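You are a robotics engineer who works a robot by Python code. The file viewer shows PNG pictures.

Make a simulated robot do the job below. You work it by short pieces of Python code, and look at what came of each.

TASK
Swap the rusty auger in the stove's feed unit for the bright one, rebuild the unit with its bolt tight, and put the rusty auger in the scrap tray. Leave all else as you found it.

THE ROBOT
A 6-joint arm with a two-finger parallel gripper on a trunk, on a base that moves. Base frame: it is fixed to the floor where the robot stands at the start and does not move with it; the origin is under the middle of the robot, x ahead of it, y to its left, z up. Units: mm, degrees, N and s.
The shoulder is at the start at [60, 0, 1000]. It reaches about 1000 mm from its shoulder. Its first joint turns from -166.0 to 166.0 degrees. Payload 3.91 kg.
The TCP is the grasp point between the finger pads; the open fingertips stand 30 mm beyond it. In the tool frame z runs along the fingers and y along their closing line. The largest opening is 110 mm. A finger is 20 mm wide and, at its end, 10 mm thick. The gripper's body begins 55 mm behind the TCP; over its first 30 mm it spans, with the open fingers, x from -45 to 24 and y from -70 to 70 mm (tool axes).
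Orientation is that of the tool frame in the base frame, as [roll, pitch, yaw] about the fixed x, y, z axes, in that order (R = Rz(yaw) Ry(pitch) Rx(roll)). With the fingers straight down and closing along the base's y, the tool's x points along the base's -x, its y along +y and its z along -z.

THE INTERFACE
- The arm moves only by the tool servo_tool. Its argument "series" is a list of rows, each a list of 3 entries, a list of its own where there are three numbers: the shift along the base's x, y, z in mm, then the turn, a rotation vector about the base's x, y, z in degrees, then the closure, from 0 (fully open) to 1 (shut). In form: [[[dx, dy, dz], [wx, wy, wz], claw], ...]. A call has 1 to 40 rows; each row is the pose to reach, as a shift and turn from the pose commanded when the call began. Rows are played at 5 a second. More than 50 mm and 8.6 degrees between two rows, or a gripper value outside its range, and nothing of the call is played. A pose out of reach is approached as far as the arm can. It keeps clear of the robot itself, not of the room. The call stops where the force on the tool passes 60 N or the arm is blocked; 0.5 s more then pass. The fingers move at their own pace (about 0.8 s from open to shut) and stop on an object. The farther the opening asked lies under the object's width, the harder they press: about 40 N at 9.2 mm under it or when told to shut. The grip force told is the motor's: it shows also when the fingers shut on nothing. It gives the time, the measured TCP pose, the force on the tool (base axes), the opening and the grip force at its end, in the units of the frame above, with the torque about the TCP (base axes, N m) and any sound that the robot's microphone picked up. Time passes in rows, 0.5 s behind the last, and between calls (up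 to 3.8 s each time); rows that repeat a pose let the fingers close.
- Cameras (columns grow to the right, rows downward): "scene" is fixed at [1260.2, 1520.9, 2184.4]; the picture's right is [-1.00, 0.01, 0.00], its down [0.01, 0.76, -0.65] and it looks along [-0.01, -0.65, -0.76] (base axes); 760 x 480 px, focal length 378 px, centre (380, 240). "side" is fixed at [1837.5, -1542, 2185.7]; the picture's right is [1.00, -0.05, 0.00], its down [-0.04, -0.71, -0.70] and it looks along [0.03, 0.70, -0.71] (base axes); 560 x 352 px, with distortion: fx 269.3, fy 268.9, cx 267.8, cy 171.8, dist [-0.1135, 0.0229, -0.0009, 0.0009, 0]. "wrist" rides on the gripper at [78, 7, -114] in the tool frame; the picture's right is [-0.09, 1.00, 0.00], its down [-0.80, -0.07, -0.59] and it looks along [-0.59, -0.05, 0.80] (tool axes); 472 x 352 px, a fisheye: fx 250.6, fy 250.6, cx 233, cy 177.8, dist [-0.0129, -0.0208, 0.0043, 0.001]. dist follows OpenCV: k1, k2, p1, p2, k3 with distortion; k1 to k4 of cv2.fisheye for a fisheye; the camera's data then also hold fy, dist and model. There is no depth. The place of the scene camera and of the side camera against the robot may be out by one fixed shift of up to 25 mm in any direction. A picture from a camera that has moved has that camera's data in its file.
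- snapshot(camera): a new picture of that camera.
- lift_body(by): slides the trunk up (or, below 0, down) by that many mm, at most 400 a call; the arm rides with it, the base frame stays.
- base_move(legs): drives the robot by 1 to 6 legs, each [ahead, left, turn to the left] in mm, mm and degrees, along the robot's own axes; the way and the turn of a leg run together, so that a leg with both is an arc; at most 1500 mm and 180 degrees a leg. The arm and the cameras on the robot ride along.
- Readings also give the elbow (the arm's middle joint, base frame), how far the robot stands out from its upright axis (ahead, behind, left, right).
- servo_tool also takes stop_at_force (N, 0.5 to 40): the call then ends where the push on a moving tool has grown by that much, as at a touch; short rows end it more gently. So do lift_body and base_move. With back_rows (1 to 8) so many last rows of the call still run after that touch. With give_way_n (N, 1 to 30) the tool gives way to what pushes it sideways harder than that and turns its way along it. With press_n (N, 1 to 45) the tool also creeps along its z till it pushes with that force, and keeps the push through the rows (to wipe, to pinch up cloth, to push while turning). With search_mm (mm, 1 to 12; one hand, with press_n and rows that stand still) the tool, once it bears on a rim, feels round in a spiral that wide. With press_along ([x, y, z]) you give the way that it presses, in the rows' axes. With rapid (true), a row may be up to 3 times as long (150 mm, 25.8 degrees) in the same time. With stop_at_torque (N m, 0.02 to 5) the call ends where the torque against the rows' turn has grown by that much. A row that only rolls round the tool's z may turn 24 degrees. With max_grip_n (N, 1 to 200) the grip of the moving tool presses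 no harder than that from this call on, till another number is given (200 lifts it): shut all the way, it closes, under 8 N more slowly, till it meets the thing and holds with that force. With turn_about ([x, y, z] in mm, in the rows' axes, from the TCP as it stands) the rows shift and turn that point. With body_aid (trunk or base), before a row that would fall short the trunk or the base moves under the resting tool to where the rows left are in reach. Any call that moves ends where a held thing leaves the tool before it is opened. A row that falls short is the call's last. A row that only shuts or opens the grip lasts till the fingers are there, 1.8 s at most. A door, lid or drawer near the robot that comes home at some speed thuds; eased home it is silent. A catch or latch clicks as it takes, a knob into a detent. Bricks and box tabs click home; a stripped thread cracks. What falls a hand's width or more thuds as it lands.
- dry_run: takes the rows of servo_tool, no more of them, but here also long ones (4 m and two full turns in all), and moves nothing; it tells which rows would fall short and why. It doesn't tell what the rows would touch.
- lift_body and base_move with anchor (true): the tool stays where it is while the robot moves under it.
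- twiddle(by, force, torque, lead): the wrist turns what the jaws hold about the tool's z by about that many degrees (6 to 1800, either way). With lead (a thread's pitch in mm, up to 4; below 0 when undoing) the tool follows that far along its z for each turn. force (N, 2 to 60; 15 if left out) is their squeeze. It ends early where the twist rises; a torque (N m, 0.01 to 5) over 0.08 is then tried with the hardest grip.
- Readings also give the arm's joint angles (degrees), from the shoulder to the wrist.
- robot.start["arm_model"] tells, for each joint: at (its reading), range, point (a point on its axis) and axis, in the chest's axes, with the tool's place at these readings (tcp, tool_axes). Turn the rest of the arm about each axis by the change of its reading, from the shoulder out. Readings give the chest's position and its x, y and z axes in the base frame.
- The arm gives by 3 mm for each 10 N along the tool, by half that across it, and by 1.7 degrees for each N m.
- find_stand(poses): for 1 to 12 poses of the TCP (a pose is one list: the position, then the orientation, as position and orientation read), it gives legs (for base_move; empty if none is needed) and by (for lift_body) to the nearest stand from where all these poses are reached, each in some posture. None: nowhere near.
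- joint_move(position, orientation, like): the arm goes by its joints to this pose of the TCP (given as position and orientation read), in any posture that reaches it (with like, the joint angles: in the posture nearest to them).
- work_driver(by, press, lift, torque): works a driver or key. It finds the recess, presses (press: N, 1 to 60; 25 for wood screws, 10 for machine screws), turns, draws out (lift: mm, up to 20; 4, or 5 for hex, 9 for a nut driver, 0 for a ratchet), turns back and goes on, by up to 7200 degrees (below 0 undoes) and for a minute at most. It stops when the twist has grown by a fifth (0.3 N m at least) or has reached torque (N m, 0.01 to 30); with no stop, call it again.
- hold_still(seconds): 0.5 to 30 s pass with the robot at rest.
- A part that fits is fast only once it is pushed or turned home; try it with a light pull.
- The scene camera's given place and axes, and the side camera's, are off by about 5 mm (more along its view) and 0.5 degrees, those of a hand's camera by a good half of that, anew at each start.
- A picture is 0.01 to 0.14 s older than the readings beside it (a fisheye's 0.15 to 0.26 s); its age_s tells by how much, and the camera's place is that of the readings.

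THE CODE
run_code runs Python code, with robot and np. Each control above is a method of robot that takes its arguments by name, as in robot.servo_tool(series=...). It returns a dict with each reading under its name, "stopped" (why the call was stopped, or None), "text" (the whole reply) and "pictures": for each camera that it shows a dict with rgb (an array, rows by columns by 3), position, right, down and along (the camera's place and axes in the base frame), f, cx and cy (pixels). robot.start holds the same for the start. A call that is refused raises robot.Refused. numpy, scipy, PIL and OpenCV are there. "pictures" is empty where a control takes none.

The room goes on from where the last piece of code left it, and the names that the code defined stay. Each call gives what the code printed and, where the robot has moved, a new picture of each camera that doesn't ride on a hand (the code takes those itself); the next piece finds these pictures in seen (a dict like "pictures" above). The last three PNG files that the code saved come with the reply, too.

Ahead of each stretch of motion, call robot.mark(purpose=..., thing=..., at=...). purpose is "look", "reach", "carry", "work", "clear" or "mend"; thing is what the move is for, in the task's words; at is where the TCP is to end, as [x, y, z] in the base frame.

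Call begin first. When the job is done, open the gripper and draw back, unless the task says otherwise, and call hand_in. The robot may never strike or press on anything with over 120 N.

Request:
begin()

```text
The code runs in /workdir/runs/start0.
time_s: 0.0
position: [386.7, 38.9, 1140.3]
orientation: [179.9, -0.1, -179.8]
ft_force: [0.2, 0.2, -0.5]
moment: [0.0, -0.01, 0.03]
grip_width: 110.0
gripper_force: 0.2
joint angles: [-20.7, 1.3, 0.0, 94.7, -0.5, 83.6, 20.7]
elbow: [21.2, -14.5, 1433.2]
trunk travel left (down, up): [-415.0, 125.0]
robot x, y, heading: [-0.3, 0.8, 0.1]
stands out: [434.0, 280.0, 280.0, 282.0]
chest position: [8.1, -7.9, 1002.7]
chest axes: [[1.0, 0.0001, -0.0086], [0.0, 1.0, 0.0083], [0.0086, -0.0083, 0.9999]]
at 0 s; pictures: scene, side
```

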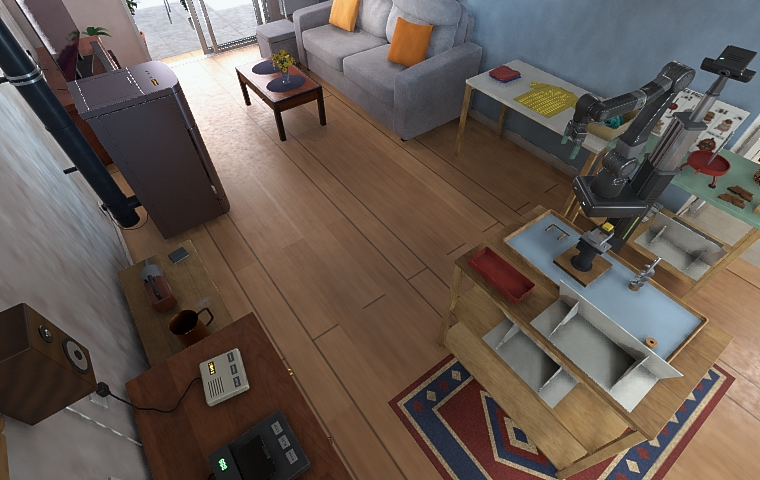

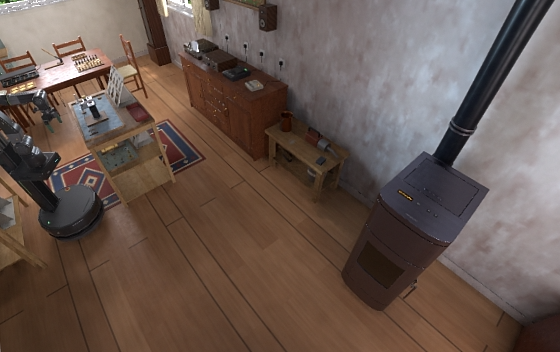

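```python
from PIL import Image
import cv2, json
st=robot.start
for k,v in st.items():
    if k not in('pictures',): print(k,':',v)
for n,p in st['pictures'].items():
    print(n,{k:v for k,v in p.items() if k!='rgb'})
def crop(p,box,s,name):
    im=Image.fromarray(p['rgb'] if isinstance(p,dict) else p).crop(box)
    im=im.resize((int(im.width*s),int(im.height*s)),Image.BICUBIC); im.save(name)
crop(st['pictures']['scene'],(440,170,760,440),4,'a.png')
crop(st['pictures']['side'],(0,60,200,240),5,'b.png')
w=robot.snapshot(camera='wrist')
print(w['text']); p=w['pictures']['wrist']; print({k:v for k,v in p.items() if k!='rgb'})
crop(p,(0,0,472,352),2,'c.png')
```

```text
stopped : None
text : time_s: 0.0
position: [386.7, 38.9, 1140.3]
orientation: [179.9, -0.1, -179.8]
ft_force: [0.2, 0.2, -0.5]
moment: [0.0, -0.01, 0.03]
grip_width: 110.0
gripper_force: 0.2
joint angles: [-20.7, 1.3, 0.0, 94.7, -0.5, 83.6, 20.7]
elbow: [21.2, -14.5, 1433.2]
trunk travel left (down, up): [-415.0, 125.0]
robot x, y, heading: [-0.3, 0.8, 0.1]
stands out: [434.0, 280.0, 280.0, 282.0]
chest position: [8.1, -7.9, 1002.7]
chest axes: [[1.0, 0.0001, -0.0086], [0.0, 1.0, 0.0083], [0.0086, -0.0083, 0.9999]]
time_s : 0.0
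position : [386.7, 38.9, 1140.3]
orientation : [179.9, -0.1, -179.8]
ft_force : [0.2, 0.2, -0.5]
moment : [0.0, -0.01, 0.03]
grip_width : 110.0
gripper_force : 0.2
joint angles : [-20.7, 1.3, 0.0, 94.7, -0.5, 83.6, 20.7]
elbow : [21.2, -14.5, 1433.2]
trunk travel left (down, up) : [-415.0, 125.0]
robot x, y, heading : [-0.3, 0.8, 0.1]
stands out : [434.0, 280.0, 280.0, 282.0]
chest position : [8.1, -7.9, 1002.7]
chest axes : [[1.0, 0.0001, -0.0086], [0.0, 1.0, 0.0083], [0.0086, -0.0083, 0.9999]]
arm_model : {'at': [-20.73, 1.32, 0.0, 94.7, -0.48, 83.63, 20.73], 'range': [[-164.0, 164.0], [-84.0, 118.0], [0.0, 0.0], [2.0, 152.0], [-164.0, 164.0], [-115.0, 115.0], [-172.0, 172.0]], 'point': [[53.0, 6.8, -183.2], [51.4, 8.3, -3.2], [53.1, 10.4, 125.8], [10.2, -2.3, 427.6], [113.0, 35.8, 366.4], [364.0, 60.9, 343.2], [365.2, 60.0, 273.2]], 'axis': [[0.0086, -0.0083, -0.9999], [-0.3539, 0.9352, -0.0108], [0.0, 0.0, 0.0], [-0.3539, 0.9352, -0.0108], [0.931, 0.3511, -0.0997], [-0.3546, 0.9348, -0.0191], [0.0172, -0.0139, -0.9998]], 'slides': [False, False, False, False, False, False, False], 'tcp': [367.5, 58.1, 138.2], 'tool_axes': [[-0.9999, -0.001, -0.0172], [-0.0008, 0.9999, -0.0139], [0.0172, -0.0139, -0.9998]]}
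scene {'position': array([1260.2, 1520.9, 2184.4]), 'right': array([-1.    ,  0.0076,  0.    ]), 'down': array([ 0.0058,  0.7591, -0.651 ]), 'along': array([-0.005 , -0.651 , -0.7591]), 'f': 378.1, 'cx': 380.0, 'cy': 240.0, 'age_s': 0.089}
wrist {'position': array([ 309.2,   46.4, 1252.8]), 'right': array([0.0864, 0.9963, 0.0025]), 'down': array([ 0.7999, -0.0709,  0.5958]), 'along': array([ 0.5937, -0.0495, -0.8031]), 'f': 250.6, 'cx': 233.0, 'cy': 177.8, 'fy': 250.6, 'dist': array([-0.0129, -0.0208,  0.0043,  0.001 ]), 'model': 'fisheye', 'age_s': 0.222}
side {'position': array([ 1837.5, -1542. ,  2185.7]), 'right': array([ 0.9988, -0.0492,  0.    ]), 'down': array([-0.0351, -0.7129, -0.7004]), 'along': array([ 0.0345,  0.6996, -0.7137]), 'f': 269.3, 'cx': 267.8, 'cy': 171.8, 'fy': 268.9, 'dist': array([-0.1135,  0.0229, -0.0009,  0.0009,  0.    ]), 'model': 'radial', 'age_s': 0.095}
taken
{'position': array([ 309.2,   46.4, 1252.8]), 'right': array([0.0864, 0.9963, 0.0025]), 'down': array([ 0.7999, -0.0709,  0.5958]), 'along': array([ 0.5937, -0.0495, -0.8031]), 'f': 250.6, 'cx': 233.0, 'cy': 177.8, 'fy': 250.6, 'dist': array([-0.0129, -0.0208,  0.0043,  0.001 ]), 'model': 'fisheye', 'age_s': 0.222}
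at 0 s; pictures: a.png, b.png, c.png
```

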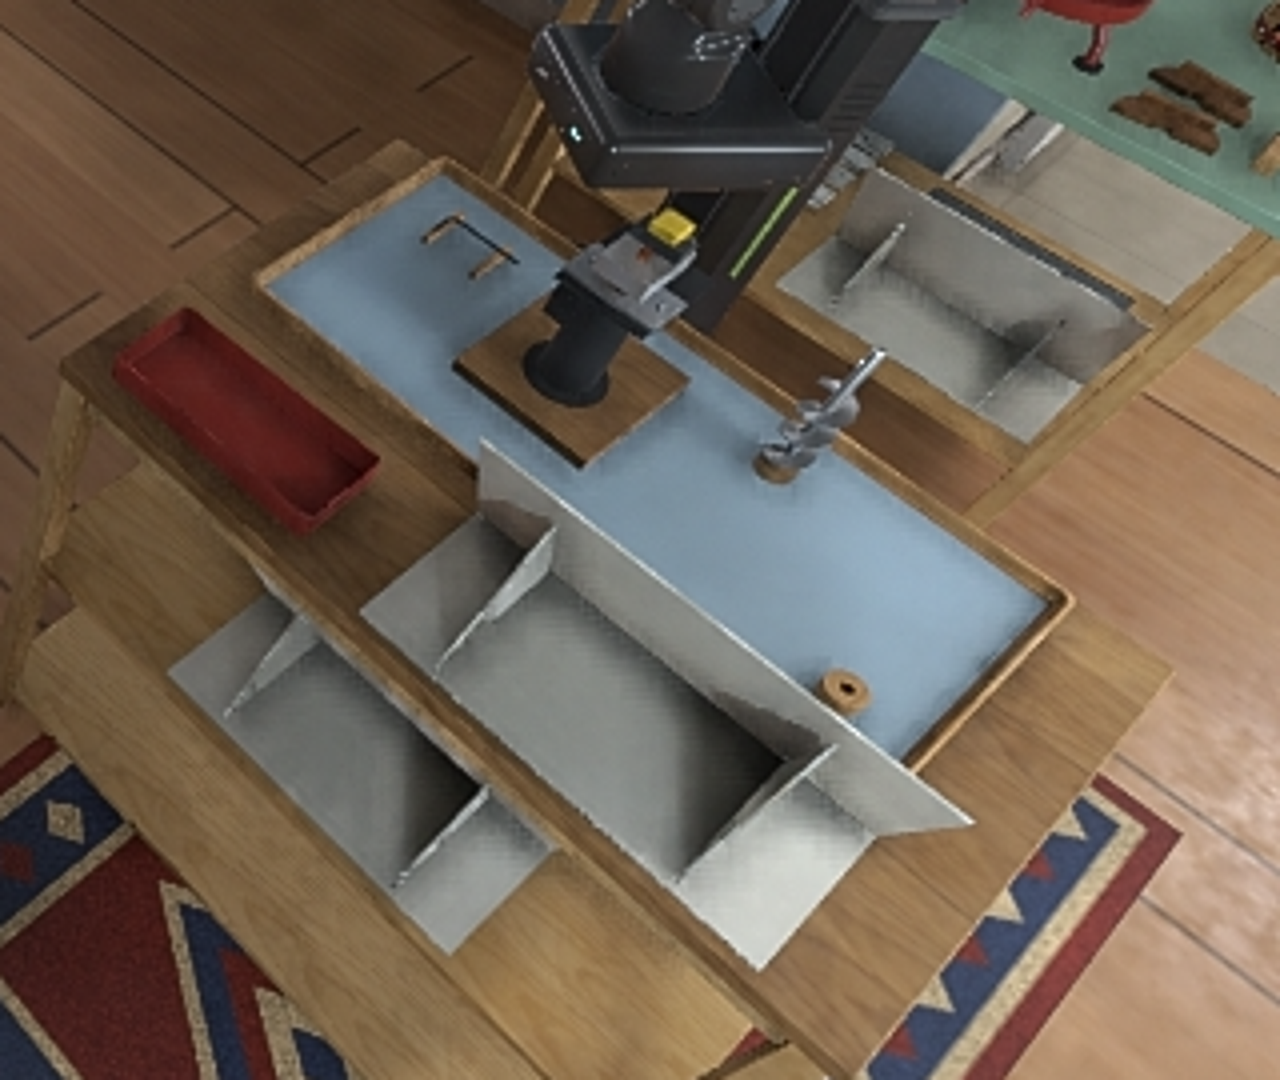

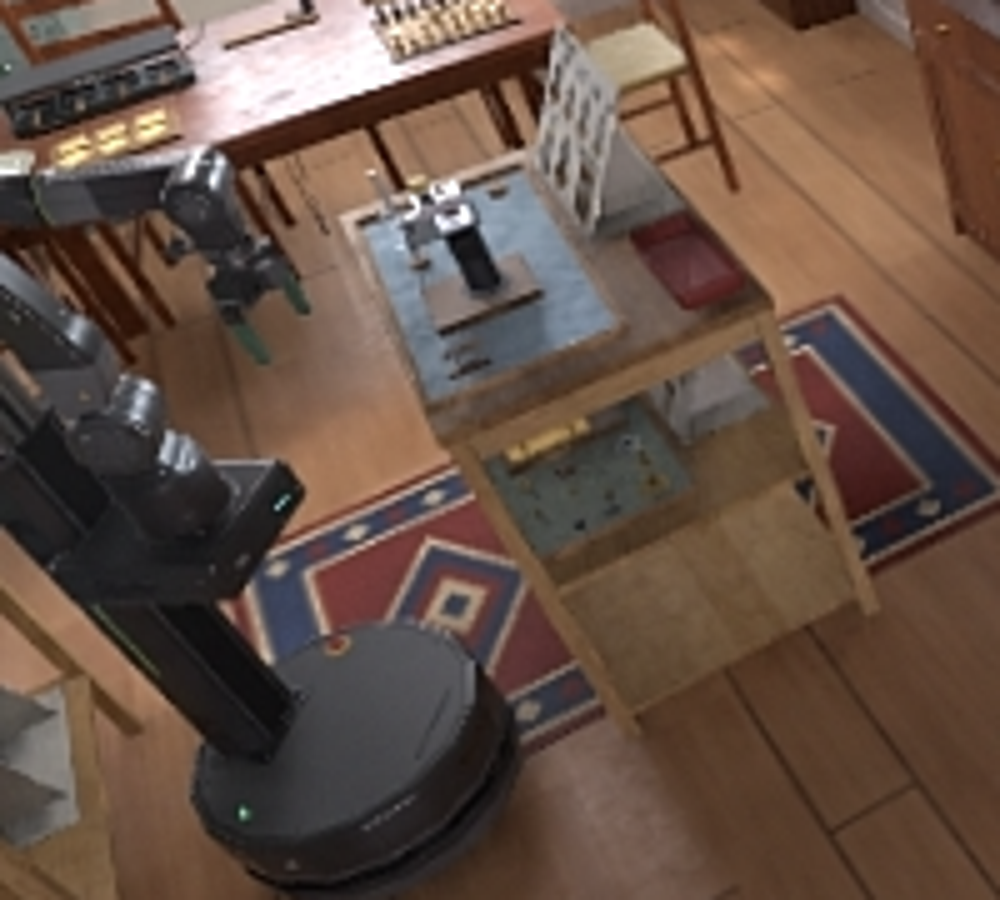

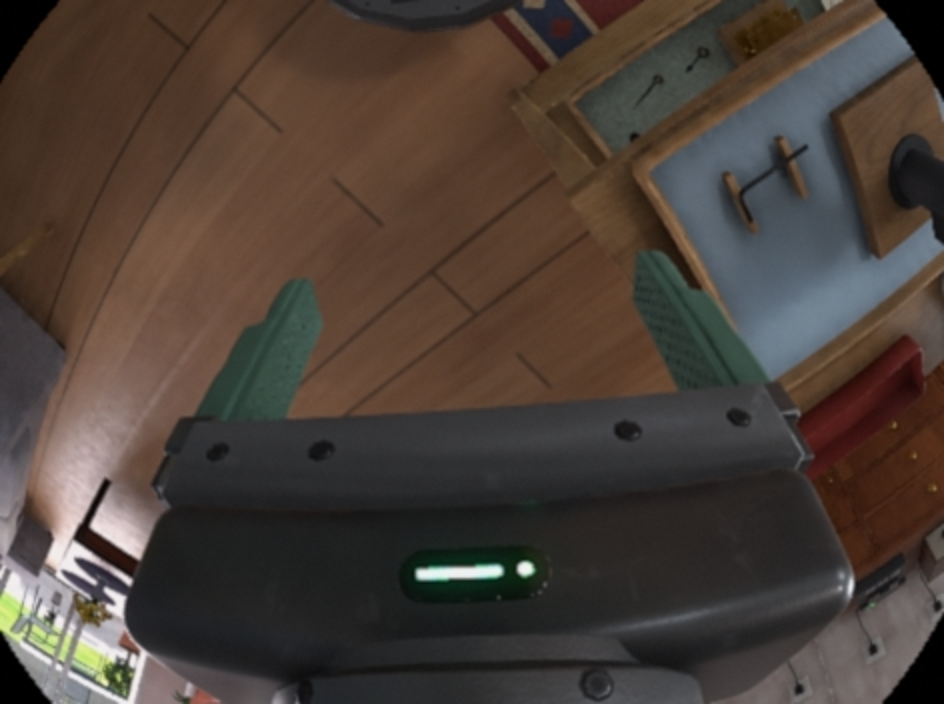

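```python
from scipy.spatial.transform import Rotation as Rot
def Kof(p): return np.array([[p['f'],0,p['cx']],[0,p.get('fy',p['f']),p['cy']],[0,0,1.]])
def axes(p): return np.array([p['right'],p['down'],p['along']],float)
def ray(p,u,v):
    K=Kof(p); m=p.get('model')
    pt=np.array([[[u,v]]],float)
    if m=='fisheye':
        x=(u-K[0,2])/K[0,0]; y=(v-K[1,2])/K[1,1]; td=np.hypot(x,y); k=p['dist']; t=td
        for _ in range(30): t=td/(1+k[0]*t**2+k[1]*t**4+k[2]*t**6+k[3]*t**8)
        d=np.array([np.sin(t)*x/max(td,1e-9),np.sin(t)*y/max(td,1e-9),np.cos(t)])
    elif m=='radial':
        n=cv2.undistortPoints(pt,K,np.array(p['dist'],float))[0,0]; d=np.array([n[0],n[1],1])
    else: d=np.array([(u-K[0,2])/K[0,0],(v-K[1,2])/K[1,1],1])
    d=axes(p).T@d
    return np.array(p['position'],float),d/np.linalg.norm(d)
def proj(p,X):
    c=axes(p)@(np.array(X,float)-p['position']); K=Kof(p); m=p.get('model')
    if m=='fisheye':
        r=np.hypot(c[0],c[1]); t=np.arctan2(r,c[2]); k=p['dist']
        td=t*(1+k[0]*t**2+k[1]*t**4+k[2]*t**6+k[3]*t**8)
        return np.array([K[0,0]*td*c[0]/r+K[0,2],K[1,1]*td*c[1]/r+K[1,2]])
    if m=='radial':
        return cv2.projectPoints(c[None],np.zeros(3),np.zeros(3),K,np.array(p['dist'],float))[0][0,0]
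    return np.array([K[0,0]*c[0]/c[2]+K[0,2],K[1,1]*c[1]/c[2]+K[1,2]])
def atz(p,u,v,z):
    o,d=ray(p,u,v); return o+d*(z-o[2])/d[2]
def tri(*obs):
    A=np.zeros((3,3));b=np.zeros(3);R=[]
    for p,u,v in obs:
        o,d=ray(p,u,v);M=np.eye(3)-np.outer(d,d);A+=M;b+=M@o;R.append((o,M))
    X=np.linalg.solve(A,b)
    return X.round(1),[round(float(np.linalg.norm(M@(X-o))),1) for o,M in R]
np.set_printoptions(suppress=True,precision=2)
S0=st['pictures']['scene'];D0=st['pictures']['side'];W0=p
a=lambda u,v:(S0,440+u/4-.5,170+v/4-.5)
b=lambda u,v:(D0,u/5-.5,60+v/5-.5)
c=lambda u,v:(W0,u/2-.5,v/2-.5)
print('tray corner near',tri(a(443,160),c(637,165)))
print('tray corner near',tri(a(443,160),c(637,165),b(425,412)))
print('table corner',tri(a(397,140),c(570,197),b(442,443)))
print('table corner far',tri(a(62,360),b(775,305)))
print('key bend',tri(a(459,216),c(741,193)))
print('key long end',tri(a(517,262),c(807,147)))
print('key short end',tri(a(437,230),c(753,221)))
print('board corner',tri(a(455,362),c(879,255),b(541,288)))
print('new auger top',tri(a(880,352),b(372,175)))
print('new auger base',tri(a(775,468),b(420,263)))
print('holder',tri(a(846,688),b(498,191)))
print('yellow',tri(a(672,224),b(417,183)))
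for n,q in dict(tc=(1172,668),tray2=(1072,598),tray3=(257,280),red1=(188,308),red2=(113,370),red3=(305,522),red4=(380,460),pan1=(480,512),pan2=(880,835)).items():
    print(n,atz(*a(*q),770))
```

```text
tray corner near (array([410.6, 183.9, 856.7]), [8.5, 8.5])
tray corner near (array([408.2, 181.7, 857. ]), [8.1, 9.6, 4.3])
table corner (array([445.6, 127.8, 835.1]), [8.3, 7.1, 2.8])
table corner far (array([917.3, 480.2, 830.5]), [3.9, 3.9])
key bend (array([428.5, 285.7, 864.6]), [11.7, 11.7])
key long end (array([380.7, 358.4, 860.4]), [10.2, 10.2])
key short end (array([458. , 305. , 860.9]), [10.5, 10.5])
board corner (array([492.6, 503.7, 865.2]), [7.0, 13.0, 10.1])
new auger top (array([ 183.2,  639.2, 1048. ]), [4.3, 4.3])
new auger base (array([186.1, 642.8, 855.4]), [5.2, 5.2])
holder (array([238.4, 894.6, 861.9]), [1.5, 1.5])
yellow (array([ 352.6,  513.3, 1092.8]), [4.1, 4.1])
tc [-170.35  832.73  770.  ]
tray2 [-114.45  753.26  770.  ]
tray3 [640.33 309.31 770.  ]
red1 [734.   353.43 770.  ]
red2 [840.05 447.09 770.  ]
red3 [664.67 655.26 770.  ]
red4 [561.33 575.58 770.  ]
pan1 [470.9  644.09 770.  ]
pan2 [207.55 999.16 770.  ]
at 0 s; pictures: none, as the robot has not moved
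```

```python
from scipy.spatial.transform import Slerp
from scipy.ndimage import gaussian_filter1d
HD=36.6
N=np.array([np.cos(np.radians(HD)),np.sin(np.radians(HD)),0]);T=np.array([-N[1],N[0],0]);Z=np.array([0,0,1.])
def ntz(n,t,z): return n*N+t*T+z*Z
def tontz(X): return np.array([np.dot(X,N),np.dot(X,T),X[2]])
def Rtool(az,tilt=0):
    # camera looks toward azimuth az; fingers lean forward (toward az) by tilt
    return Rot.from_euler('z',az,degrees=True)*Rot.from_euler('y',-tilt,degrees=True)*Rot.from_euler('xyz',[180,0,180],degrees=True)
last=st; claw=0.0
def pose(r=None):
    r=r or last
    return np.array(r['position'],float),Rot.from_euler('xyz',r['orientation'],degrees=True)
def w2c(w): return float(np.clip(1-w/110,0,1))
def plan(wps,v=40,w=7.5,blend=0.8,c0=None,start=None):
    P,R=start or pose(); c0=claw if c0 is None else c0
    Ps=[P];Rs=[R];Cs=[c0]
    for q in wps:
        Ps.append(Ps[-1] if q[0] is None else np.array(q[0],float));Rs.append(Rs[-1] if len(q)<2 or q[1] is None else q[1]);Cs.append(Cs[-1] if len(q)<3 or q[2] is None else q[2])
    ts=[0]
    for i in range(len(wps)):
        vv=wps[i][3] if len(wps[i])>3 else v
        ts.append(ts[-1]+max(np.linalg.norm(Ps[i+1]-Ps[i])/vv,np.degrees((Rs[i+1]*Rs[i].inv()).magnitude())/w,0.5))
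    ts=np.array(ts);sl=Slerp(ts,Rot.concatenate(Rs));Ps=np.array(Ps)
    n=int(np.ceil(ts[-1]+2*blend));out=[]
    for k in range(1,n+1):
        t=-blend+(ts[-1]+2*blend)*k/n
        tt=np.clip(t+np.linspace(-blend,blend,9),0,ts[-1])
        out.append((np.array([np.interp(tt,ts,Ps[:,j]).mean() for j in range(3)]),sl(tt).mean(),float(np.interp(tt,ts,Cs).mean())))
    return out
def torows(pts,start=None):
    P,R=start or pose()
    return [[(p-P).round(2).tolist(),np.degrees((r*R.inv()).as_rotvec()).round(3).tolist(),round(float(np.clip(c,0,1)),4)] for p,r,c in pts]
def brief(r):
    print({k:r[k] for k in r if k in('stopped','time_s','position','orientation','ft_force','moment','grip_width','gripper_force','joint angles') or 'sound' in k or 'mean' in k})
    known=('time_s','position','orientation','ft_force','moment','grip_width','gripper_force','joint angles','elbow','trunk travel','robot x','stands out','chest')
    ex=[l for l in r['text'].split('\n') if not l.startswith(known)]
    if ex: print('  |',' | '.join(ex))
def servo(rows,quiet=False,**kw):
    global last,claw
    r=robot.servo_tool(series=rows,**kw); last=r; claw=rows[-1][2]
    if not quiet: brief(r)
    return r
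def go(wps,v=40,w=7.5,blend=0.8,hold=0,**kw):
    rows=torows(plan(wps,v,w,blend)); rows+= [rows[-1]]*hold
    assert len(rows)<=40,len(rows)
    return servo(rows,**kw)
def dry(wps,v=40,w=7.5,blend=0.8):
    rows=torows(plan(wps,v,w,blend)); print(len(rows),'rows')
    if len(rows)>40: rows=[rows[int(i)] for i in np.linspace(0,len(rows)-1,40)]
    print(robot.dry_run(series=rows)['text'])
def snap(name=None,s=2.5):
    p=robot.snapshot(camera='wrist')['pictures']['wrist']
    if name: crop(p,(0,0,472,352),s,name)
    return p
dry([(ntz(480,0,1190),Rtool(15,15)),(ntz(590,330,1190),Rtool(HD-5,38))])
```

```text
17 rows
every row is in reach
at 0 s; pictures: scene, side
```

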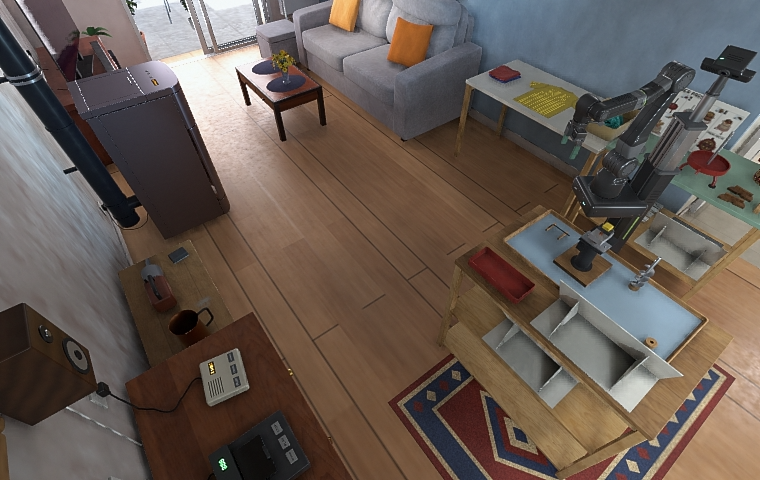

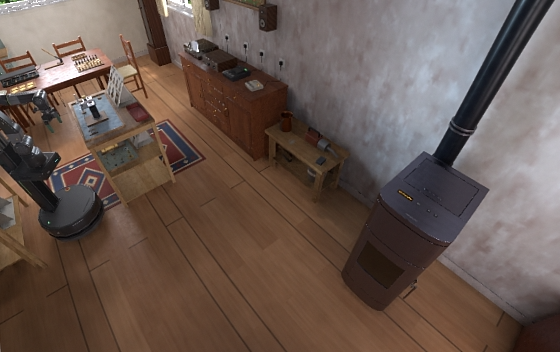

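```python
tg=ntz(520,60,1180)
robot.mark(purpose='look',thing='feed unit',at=tg.tolist())
go([(tg,Rtool(HD+15,24))])
W1=snap()
def show(p,name,box=(0,0,472,352),s=2.5,flip=False,grid=0):
    im=np.array(Image.fromarray(p['rgb']).crop(box).resize((int((box[2]-box[0])*s),int((box[3]-box[1])*s)),Image.BICUBIC))
    if flip: im=im[::-1,::-1].copy()
    if grid:
        for u in range((box[0]//grid+1)*grid,box[2],grid):
            x=int((u+.5-box[0])*s); x=im.shape[1]-x if flip else x
            cv2.line(im,(x,0),(x,8),(255,255,0),1);cv2.putText(im,str(u),(x-12,22),0,0.4,(255,255,0),1)
        for v in range((box[1]//grid+1)*grid,box[3],grid):
            y=int((v+.5-box[1])*s); y=im.shape[0]-y if flip else y
            cv2.line(im,(0,y),(8,y),(255,255,0),1);cv2.putText(im,str(v),(10,y+4),0,0.4,(255,255,0),1)
    Image.fromarray(im).save(name)
show(W1,'a.png',s=3)
```

```text
{'stopped': None, 'time_s': 2.5, 'position': [383.4, 357.0, 1179.8], 'orientation': [-180.0, 24.4, -128.6], 'ft_force': [0.2, 0.1, 0.8], 'moment': [0.03, 0.0, 0.01], 'grip_width': 110.0, 'gripper_force': 0.0, 'joint angles': [-58.8, 11.4, 0.0, 82.2, -4.1, 62.3, 8.4]}
  | joints allow a turn about the tool's z of: [160.0, -170.0]
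at 2 s; pictures: scene, side, a.png
```

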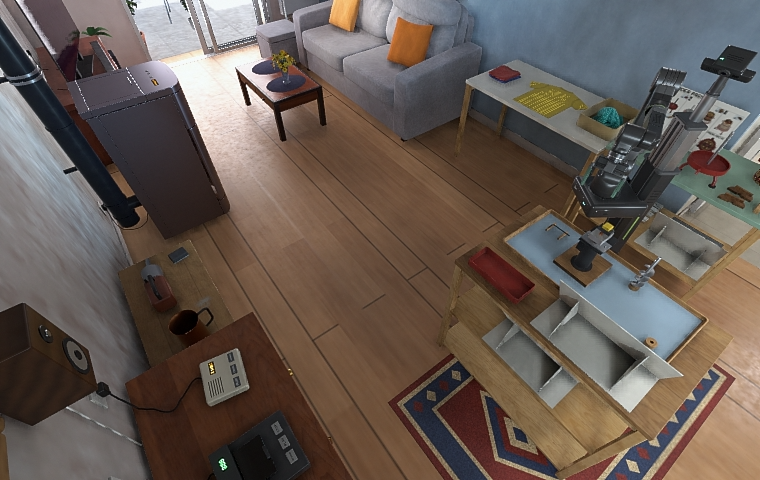

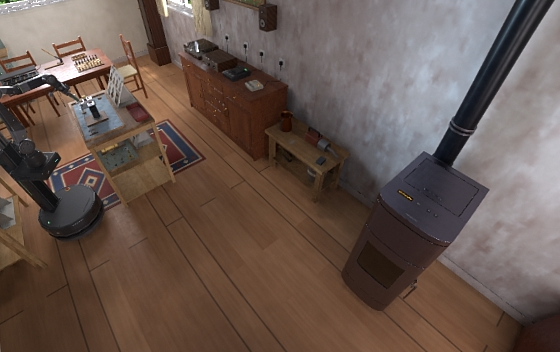

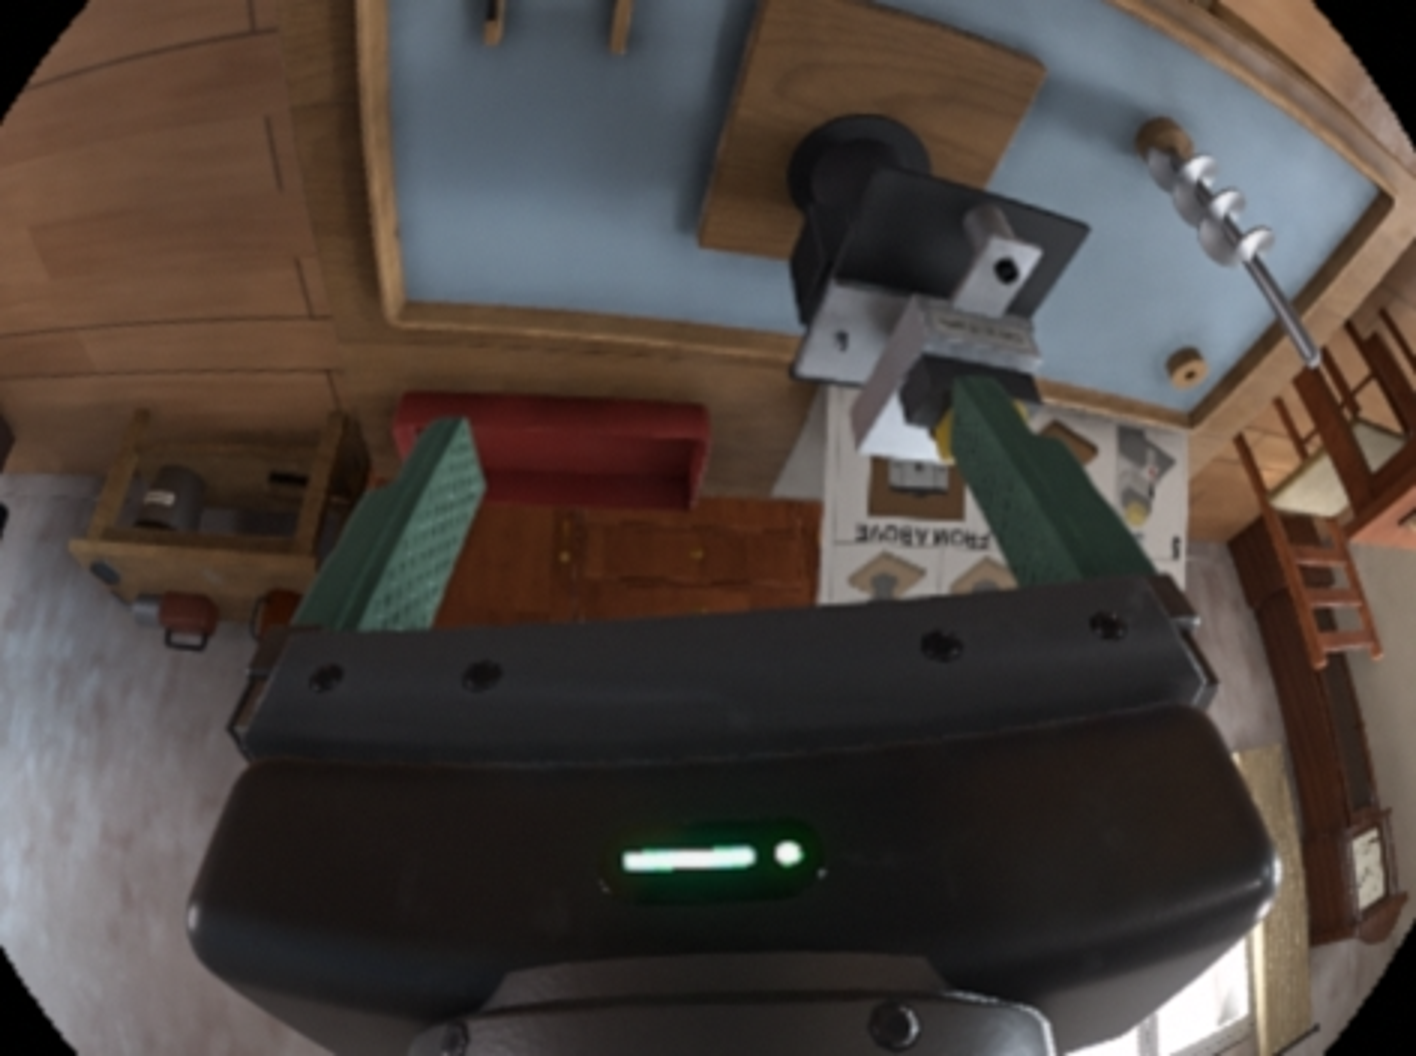

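```python
d=lambda u,v:(W1,u/3-.5,v/3-.5)
for n,o in dict(topnear=(a(484,438),b(615,90)),topfar=(a(973,822),b(558,30)),botnear=(a(480,512),b(588,232),d(826,390)),botfar=(b(533,165),d(1187,432)),augtop=(a(880,352),b(372,175),d(1313,360)),holder=(a(846,688),b(498,191),d(1189,370)),bc=(a(455,362),c(879,255),b(541,288),d(699,246)),bc2=(c(879,255),d(699,246)),tray=(a(257,280),d(388,325))).items():
    X,e=tri(*o);print(n,X,tontz(X),e)
show(W1,'a.png',box=(240,20,400,180),s=6,flip=True,grid=20)
```

```text
topnear [ 627.2  778.8 1112.5] [ 967.87  251.28 1112.5 ] [7.0, 7.0]
topfar [ 376.6 1110.4 1098.9] [ 964.39  666.91 1098.9 ] [2.9, 2.9]
botnear [522.4 690.9 867.4] [831.32 243.2  867.4 ] [11.5, 13.6, 14.2]
botfar [280.5 981.9 869.6] [810.62 621.05 869.6 ] [0.4, 0.4]
augtop [ 192.6  639.2 1049.3] [ 535.73  398.33 1049.3 ] [4.6, 11.1, 12.5]
holder [246.1 892.5 863.4] [729.7  569.78 863.4 ] [5.7, 6.8, 10.3]
bc [495.7 502.3 867.5] [697.44 107.71 867.5 ] [10.5, 12.0, 9.9, 7.9]
bc2 [512.3 515.6 843.1] [718.7  108.49 843.1 ] [4.3, 4.3]
tray [689.3 388.8 873.5] [785.19 -98.84 873.5 ] [8.8, 8.8]
at 2 s; pictures: a.png
```

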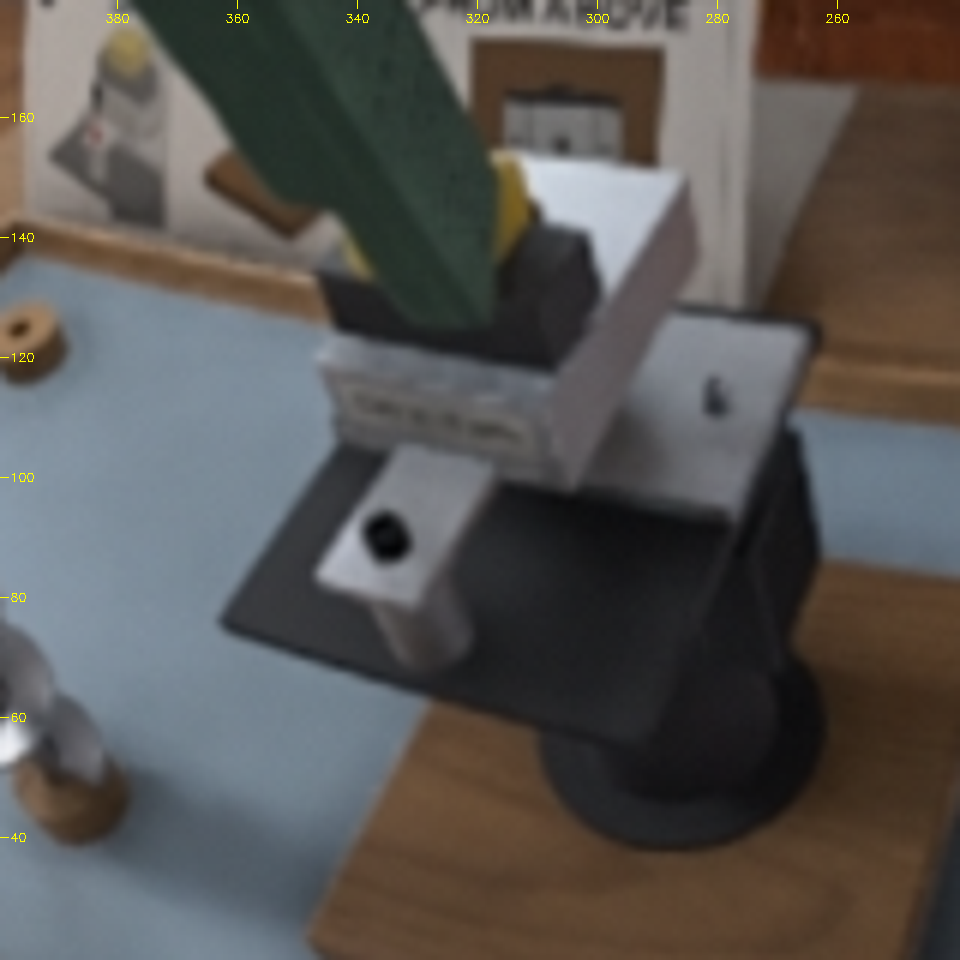

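```python
for n,q in dict(greenleg=(135,728),tleg1=(632,735),tleg2=(868,610),din1=(382,180),din2=(140,335),din3=(260,228),base=(350,770)).items():
    X=atz(*b(*q),0);print(n,X,tontz(X))
for n,q in dict(g1=(920,55),g2=(1280,235)).items():
    print(n,atz(*a(*q),800))
crop(seen['side'],(0,20,160,290),4,'a.png')
crop(seen['scene'],(560,60,760,360),4,'b.png')
```

```text
greenleg [-745.74  212.75    0.  ] [-471.85  615.43    0.  ]
tleg1 [441.49 165.71   0.  ] [ 453.24 -130.19    0.  ]
tleg2 [881.35 500.48   0.  ] [1005.96 -123.69    0.  ]
din1 [-1296.17  2617.25     0.  ] [ 519.88 2873.99    0.  ]
din2 [-1684.58  1747.61     0.  ] [-310.44 2407.4     0.  ]
din3 [-1610.18  2344.05     0.  ] [ 104.9  2841.88    0.  ]
base [-160.95   88.9     0.  ] [-76.21 167.33   0.  ]
g1 [-354.77  -68.06  800.  ]
g2 [-630.12  271.23  800.  ]
at 2 s; pictures: a.png, b.png
```

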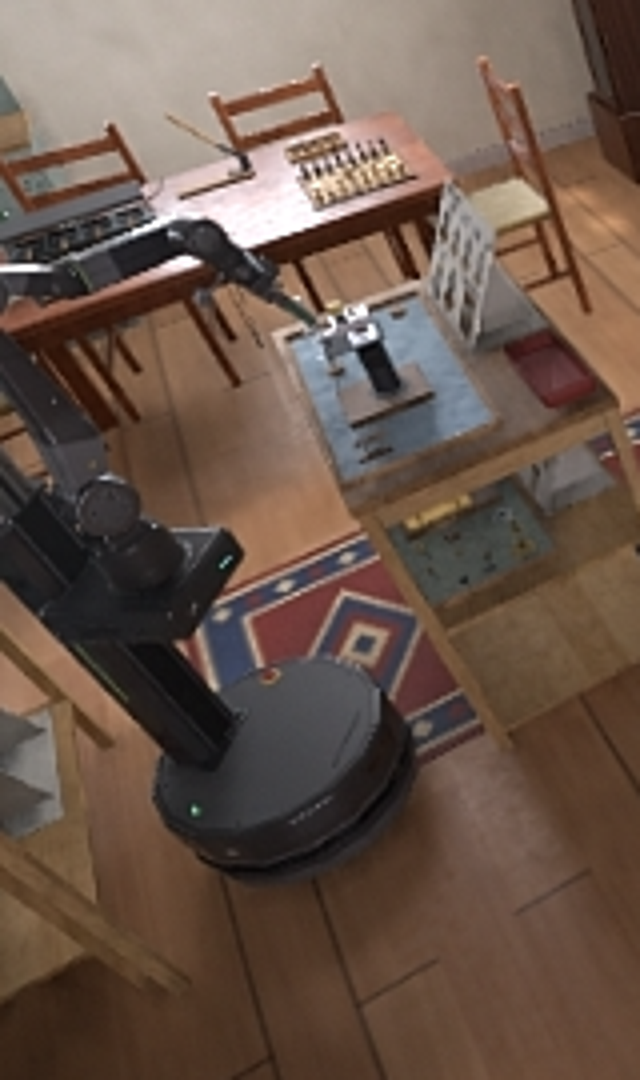

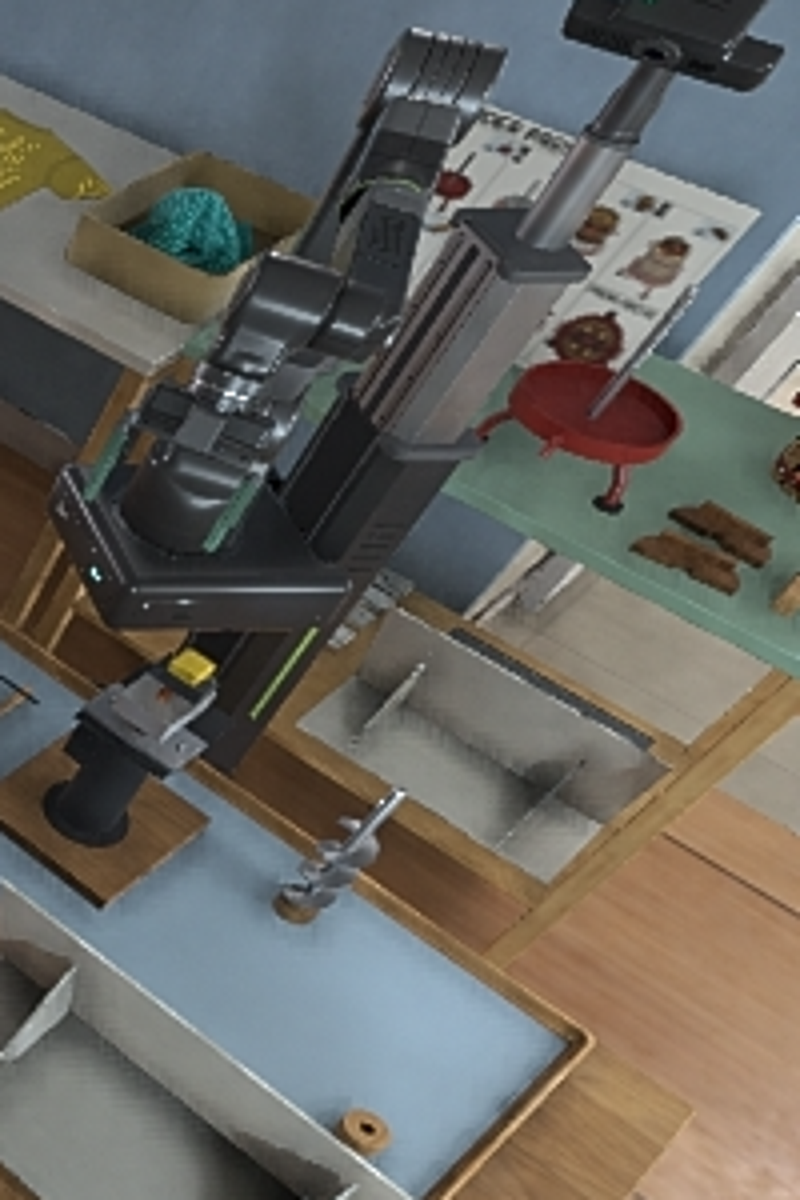

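```python
tg=ntz(735,445,1150)
robot.mark(purpose='look',thing="feed unit's service sheet",at=tg.tolist())
dv=ntz(60,260,0)
last=robot.base_move(legs=[[float(dv[0]),float(dv[1]),0]]); print(last['text'])
W2=snap(); show(W2,'a.png',s=3,flip=True)
go([(tg,Rtool(HD+3,38))])
W3=snap(); show(W3,'b.png',box=(60,0,410,230),s=4,flip=True)
```

```text
time_s: 4.7
position: [274.8, 605.5, 1179.7]
orientation: [-180.0, 24.3, -128.6]
ft_force: [0.4, 0.1, 0.2]
moment: [-0.02, 0.0, 0.0]
grip_width: 110.0
gripper_force: 0.1
joint angles: [-57.0, 11.4, 0.0, 82.2, -2.6, 62.1, 6.4]
elbow: [-24.8, 275.4, 1430.5]
trunk travel left (down, up): [-415.0, 125.0]
robot x, y, heading: [-104.1, 242.2, 0.0]
stands out: [445.0, 280.0, 418.0, 280.0]
chest position: [-105.5, 244.2, 1004.5]
chest axes: [[1.0, 0.0008, -0.0001], [-0.0008, 1.0, -0.001], [0.0001, 0.001, 1.0]]
{'stopped': None, 'time_s': 7.1, 'position': [324.1, 793.7, 1149.3], 'orientation': [-179.8, 37.7, -140.4], 'ft_force': [-0.7, -0.6, -0.6], 'moment': [0.0, 0.03, -0.01], 'grip_width': 110.0, 'gripper_force': 0.2, 'joint angles': [-66.1, 32.2, 0.0, 67.2, -21.7, 48.0, 36.5]}
  | joints allow a turn about the tool's z of: [130.0, -210.0]
at 7 s; pictures: scene, side, a.png, b.png
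```

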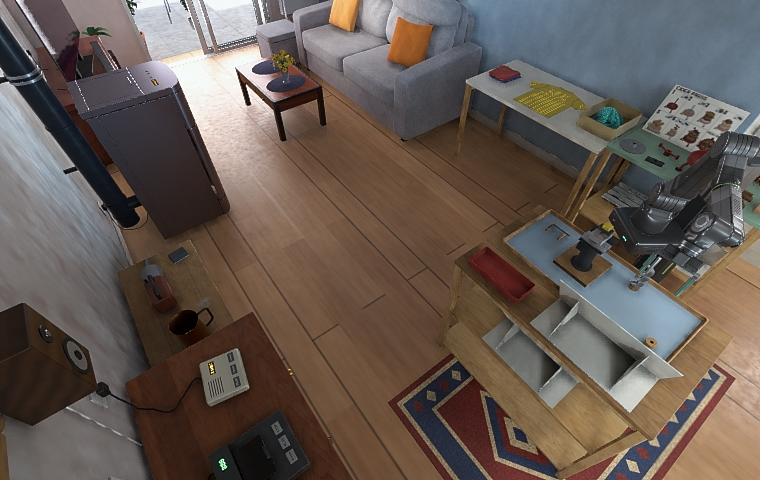

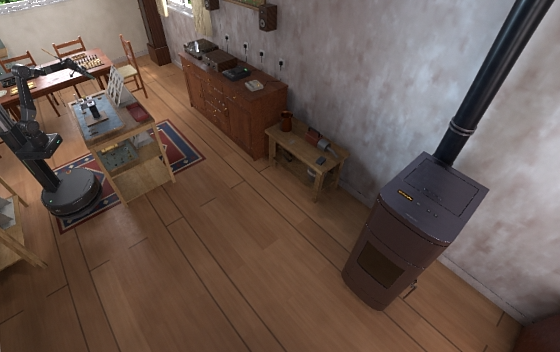

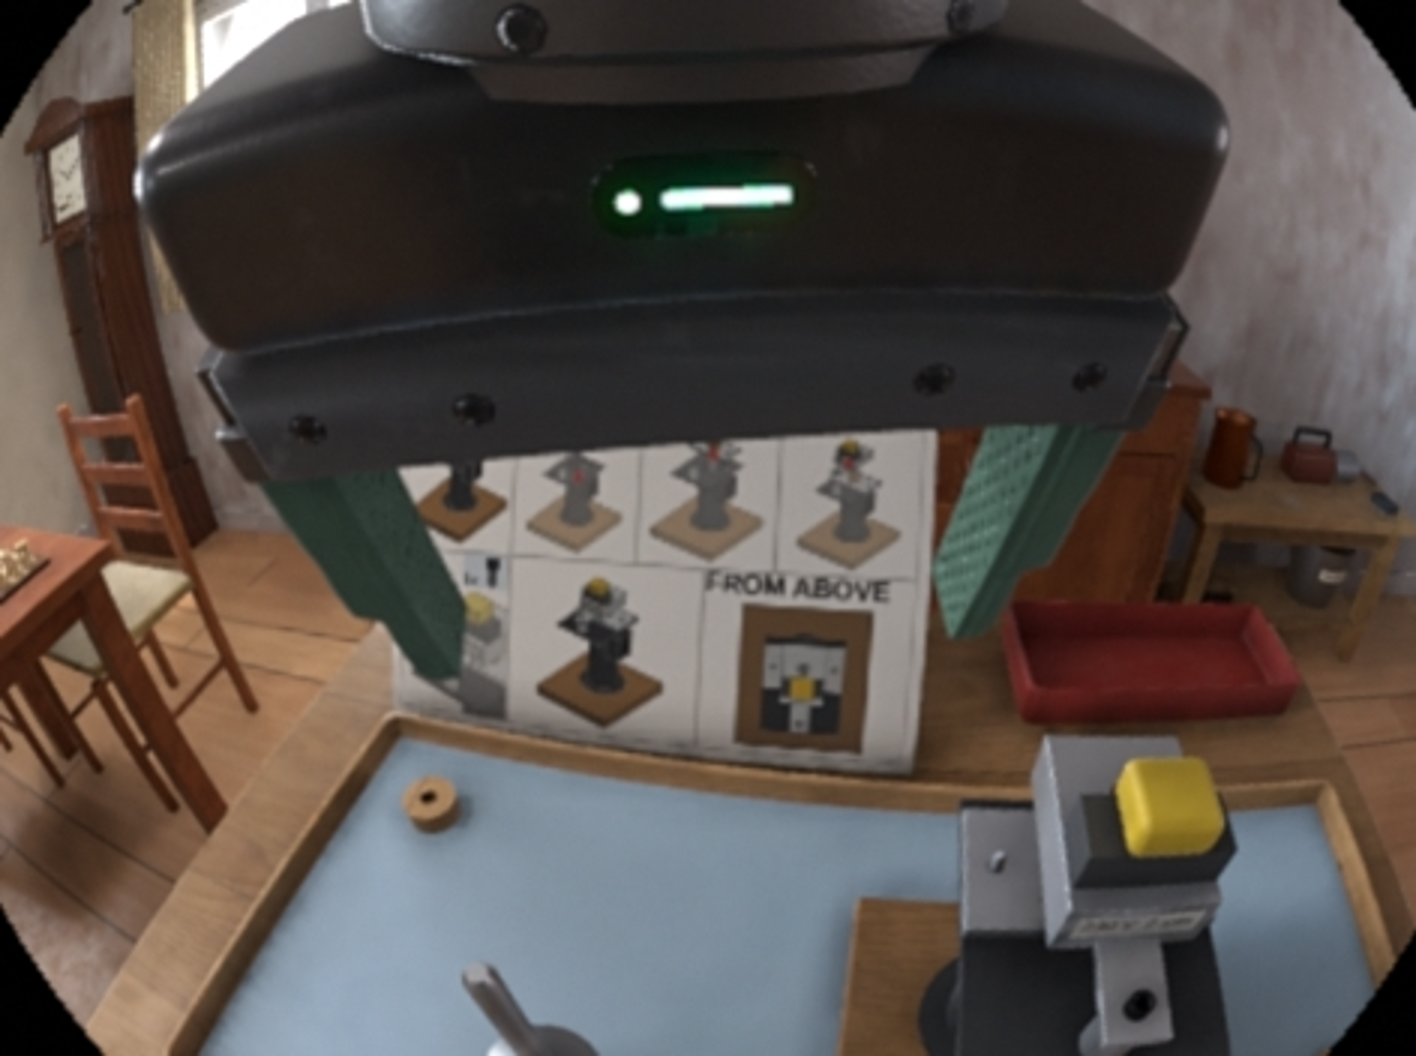

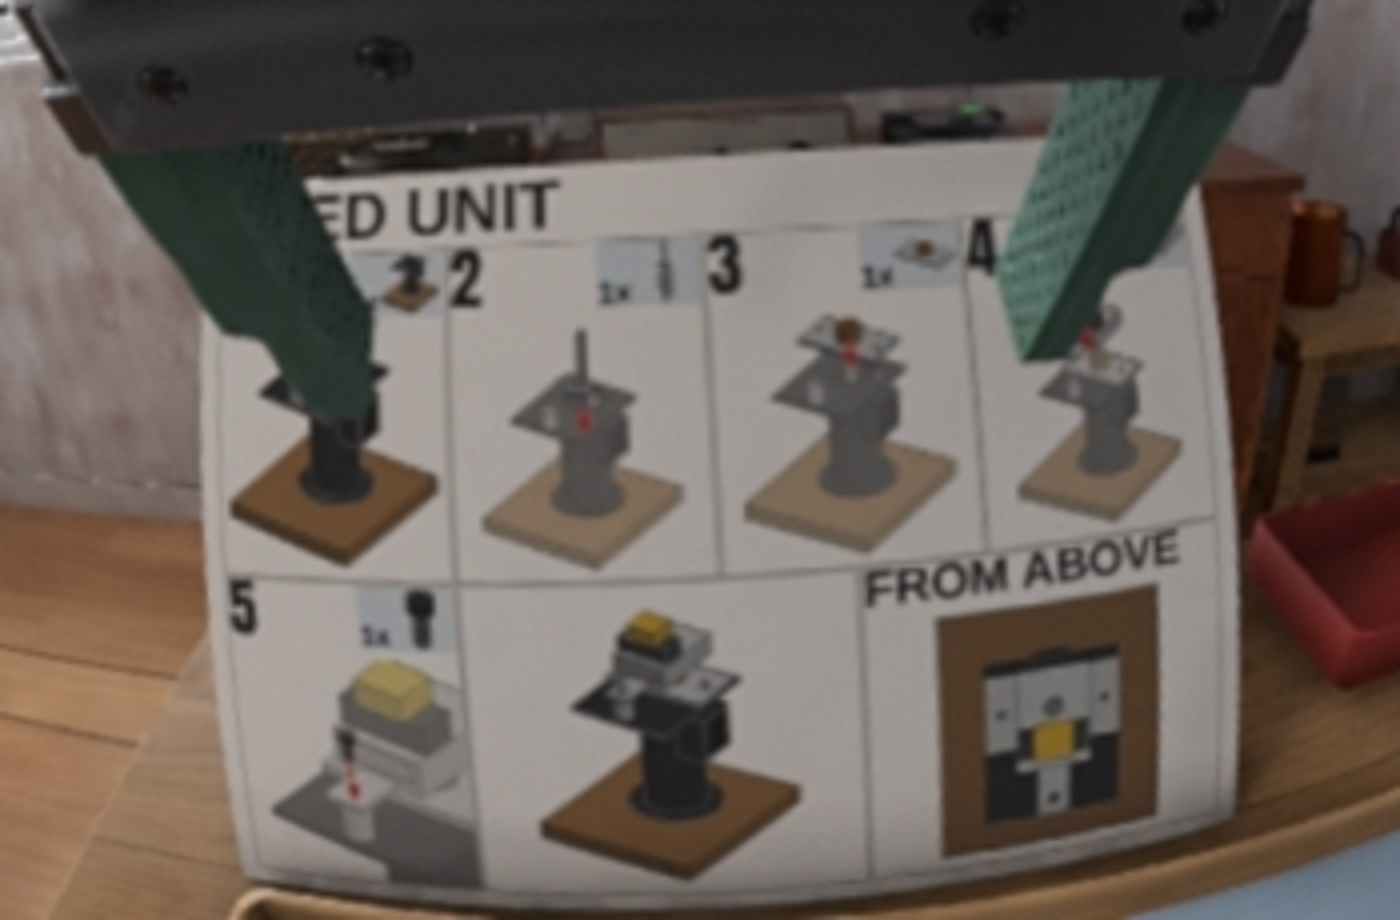

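```python
def snapn(n=6):
    ps=[snap() for _ in range(n)]
    q=dict(ps[-1]); q['f32']=np.mean([x['rgb'].astype(np.float32) for x in ps],0); q['rgb']=q['f32'].round().astype(np.uint8); q['tcp']=pose()
    return q
W3=snapn(8)
def ortho(p,O,U,V,ur,vr,s,gamma=1):
    # image on the plane O+u*U+v*V ; right=U, up=V
    us=np.arange(ur[0],ur[1],1/s)+.5/s;vs=np.arange(vr[1],vr[0],-1/s)-.5/s
    X=O+us[None,:,None]*U+vs[:,None,None]*V
    uv=projn(p,X.reshape(-1,3)).reshape(len(vs),len(us),2).astype(np.float32)
    im=cv2.remap(p.get('f32',p['rgb'].astype(np.float32)),uv[...,0],uv[...,1],cv2.INTER_CUBIC)
    return (255*(np.clip(im,0,255)/255)**gamma).astype(np.uint8)
def projn(p,X):
    c=(np.atleast_2d(X)-p['position'])@axes(p).T;K=Kof(p)
    if p.get('model')=='fisheye':
        r=np.hypot(c[:,0],c[:,1])+1e-9;t=np.arctan2(r,c[:,2]);k=p['dist'];td=t*(1+k[0]*t**2+k[1]*t**4+k[2]*t**6+k[3]*t**8)
        return np.stack([K[0,0]*td*c[:,0]/r+K[0,2],K[1,1]*td*c[:,1]/r+K[1,2]],1)
    if p.get('model')=='radial': return cv2.projectPoints(c,np.zeros(3),np.zeros(3),K,np.array(p['dist'],float))[0][:,0]
    return np.stack([K[0,0]*c[:,0]/c[:,2]+K[0,2],K[1,1]*c[:,1]/c[:,2]+K[1,2]],1)
def sharp(p,a=1.5,sg=1.2):
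    f=p.get('f32',p['rgb'].astype(np.float32));g=np.clip(f+a*(f-cv2.GaussianBlur(f,(0,0),sg)),0,255)
    q=dict(p);q['f32']=g;q['rgb']=g.astype(np.uint8);return q
show(sharp(W3),'a.png',box=(190,0,360,95),s=8,flip=True)
show(sharp(W3),'b.png',box=(100,80,310,185),s=7,flip=True)
show(sharp(W3),'c.png',box=(105,5,195,100),s=10,flip=True)
```

```text
at 7 s; pictures: a.png, b.png, c.png
```

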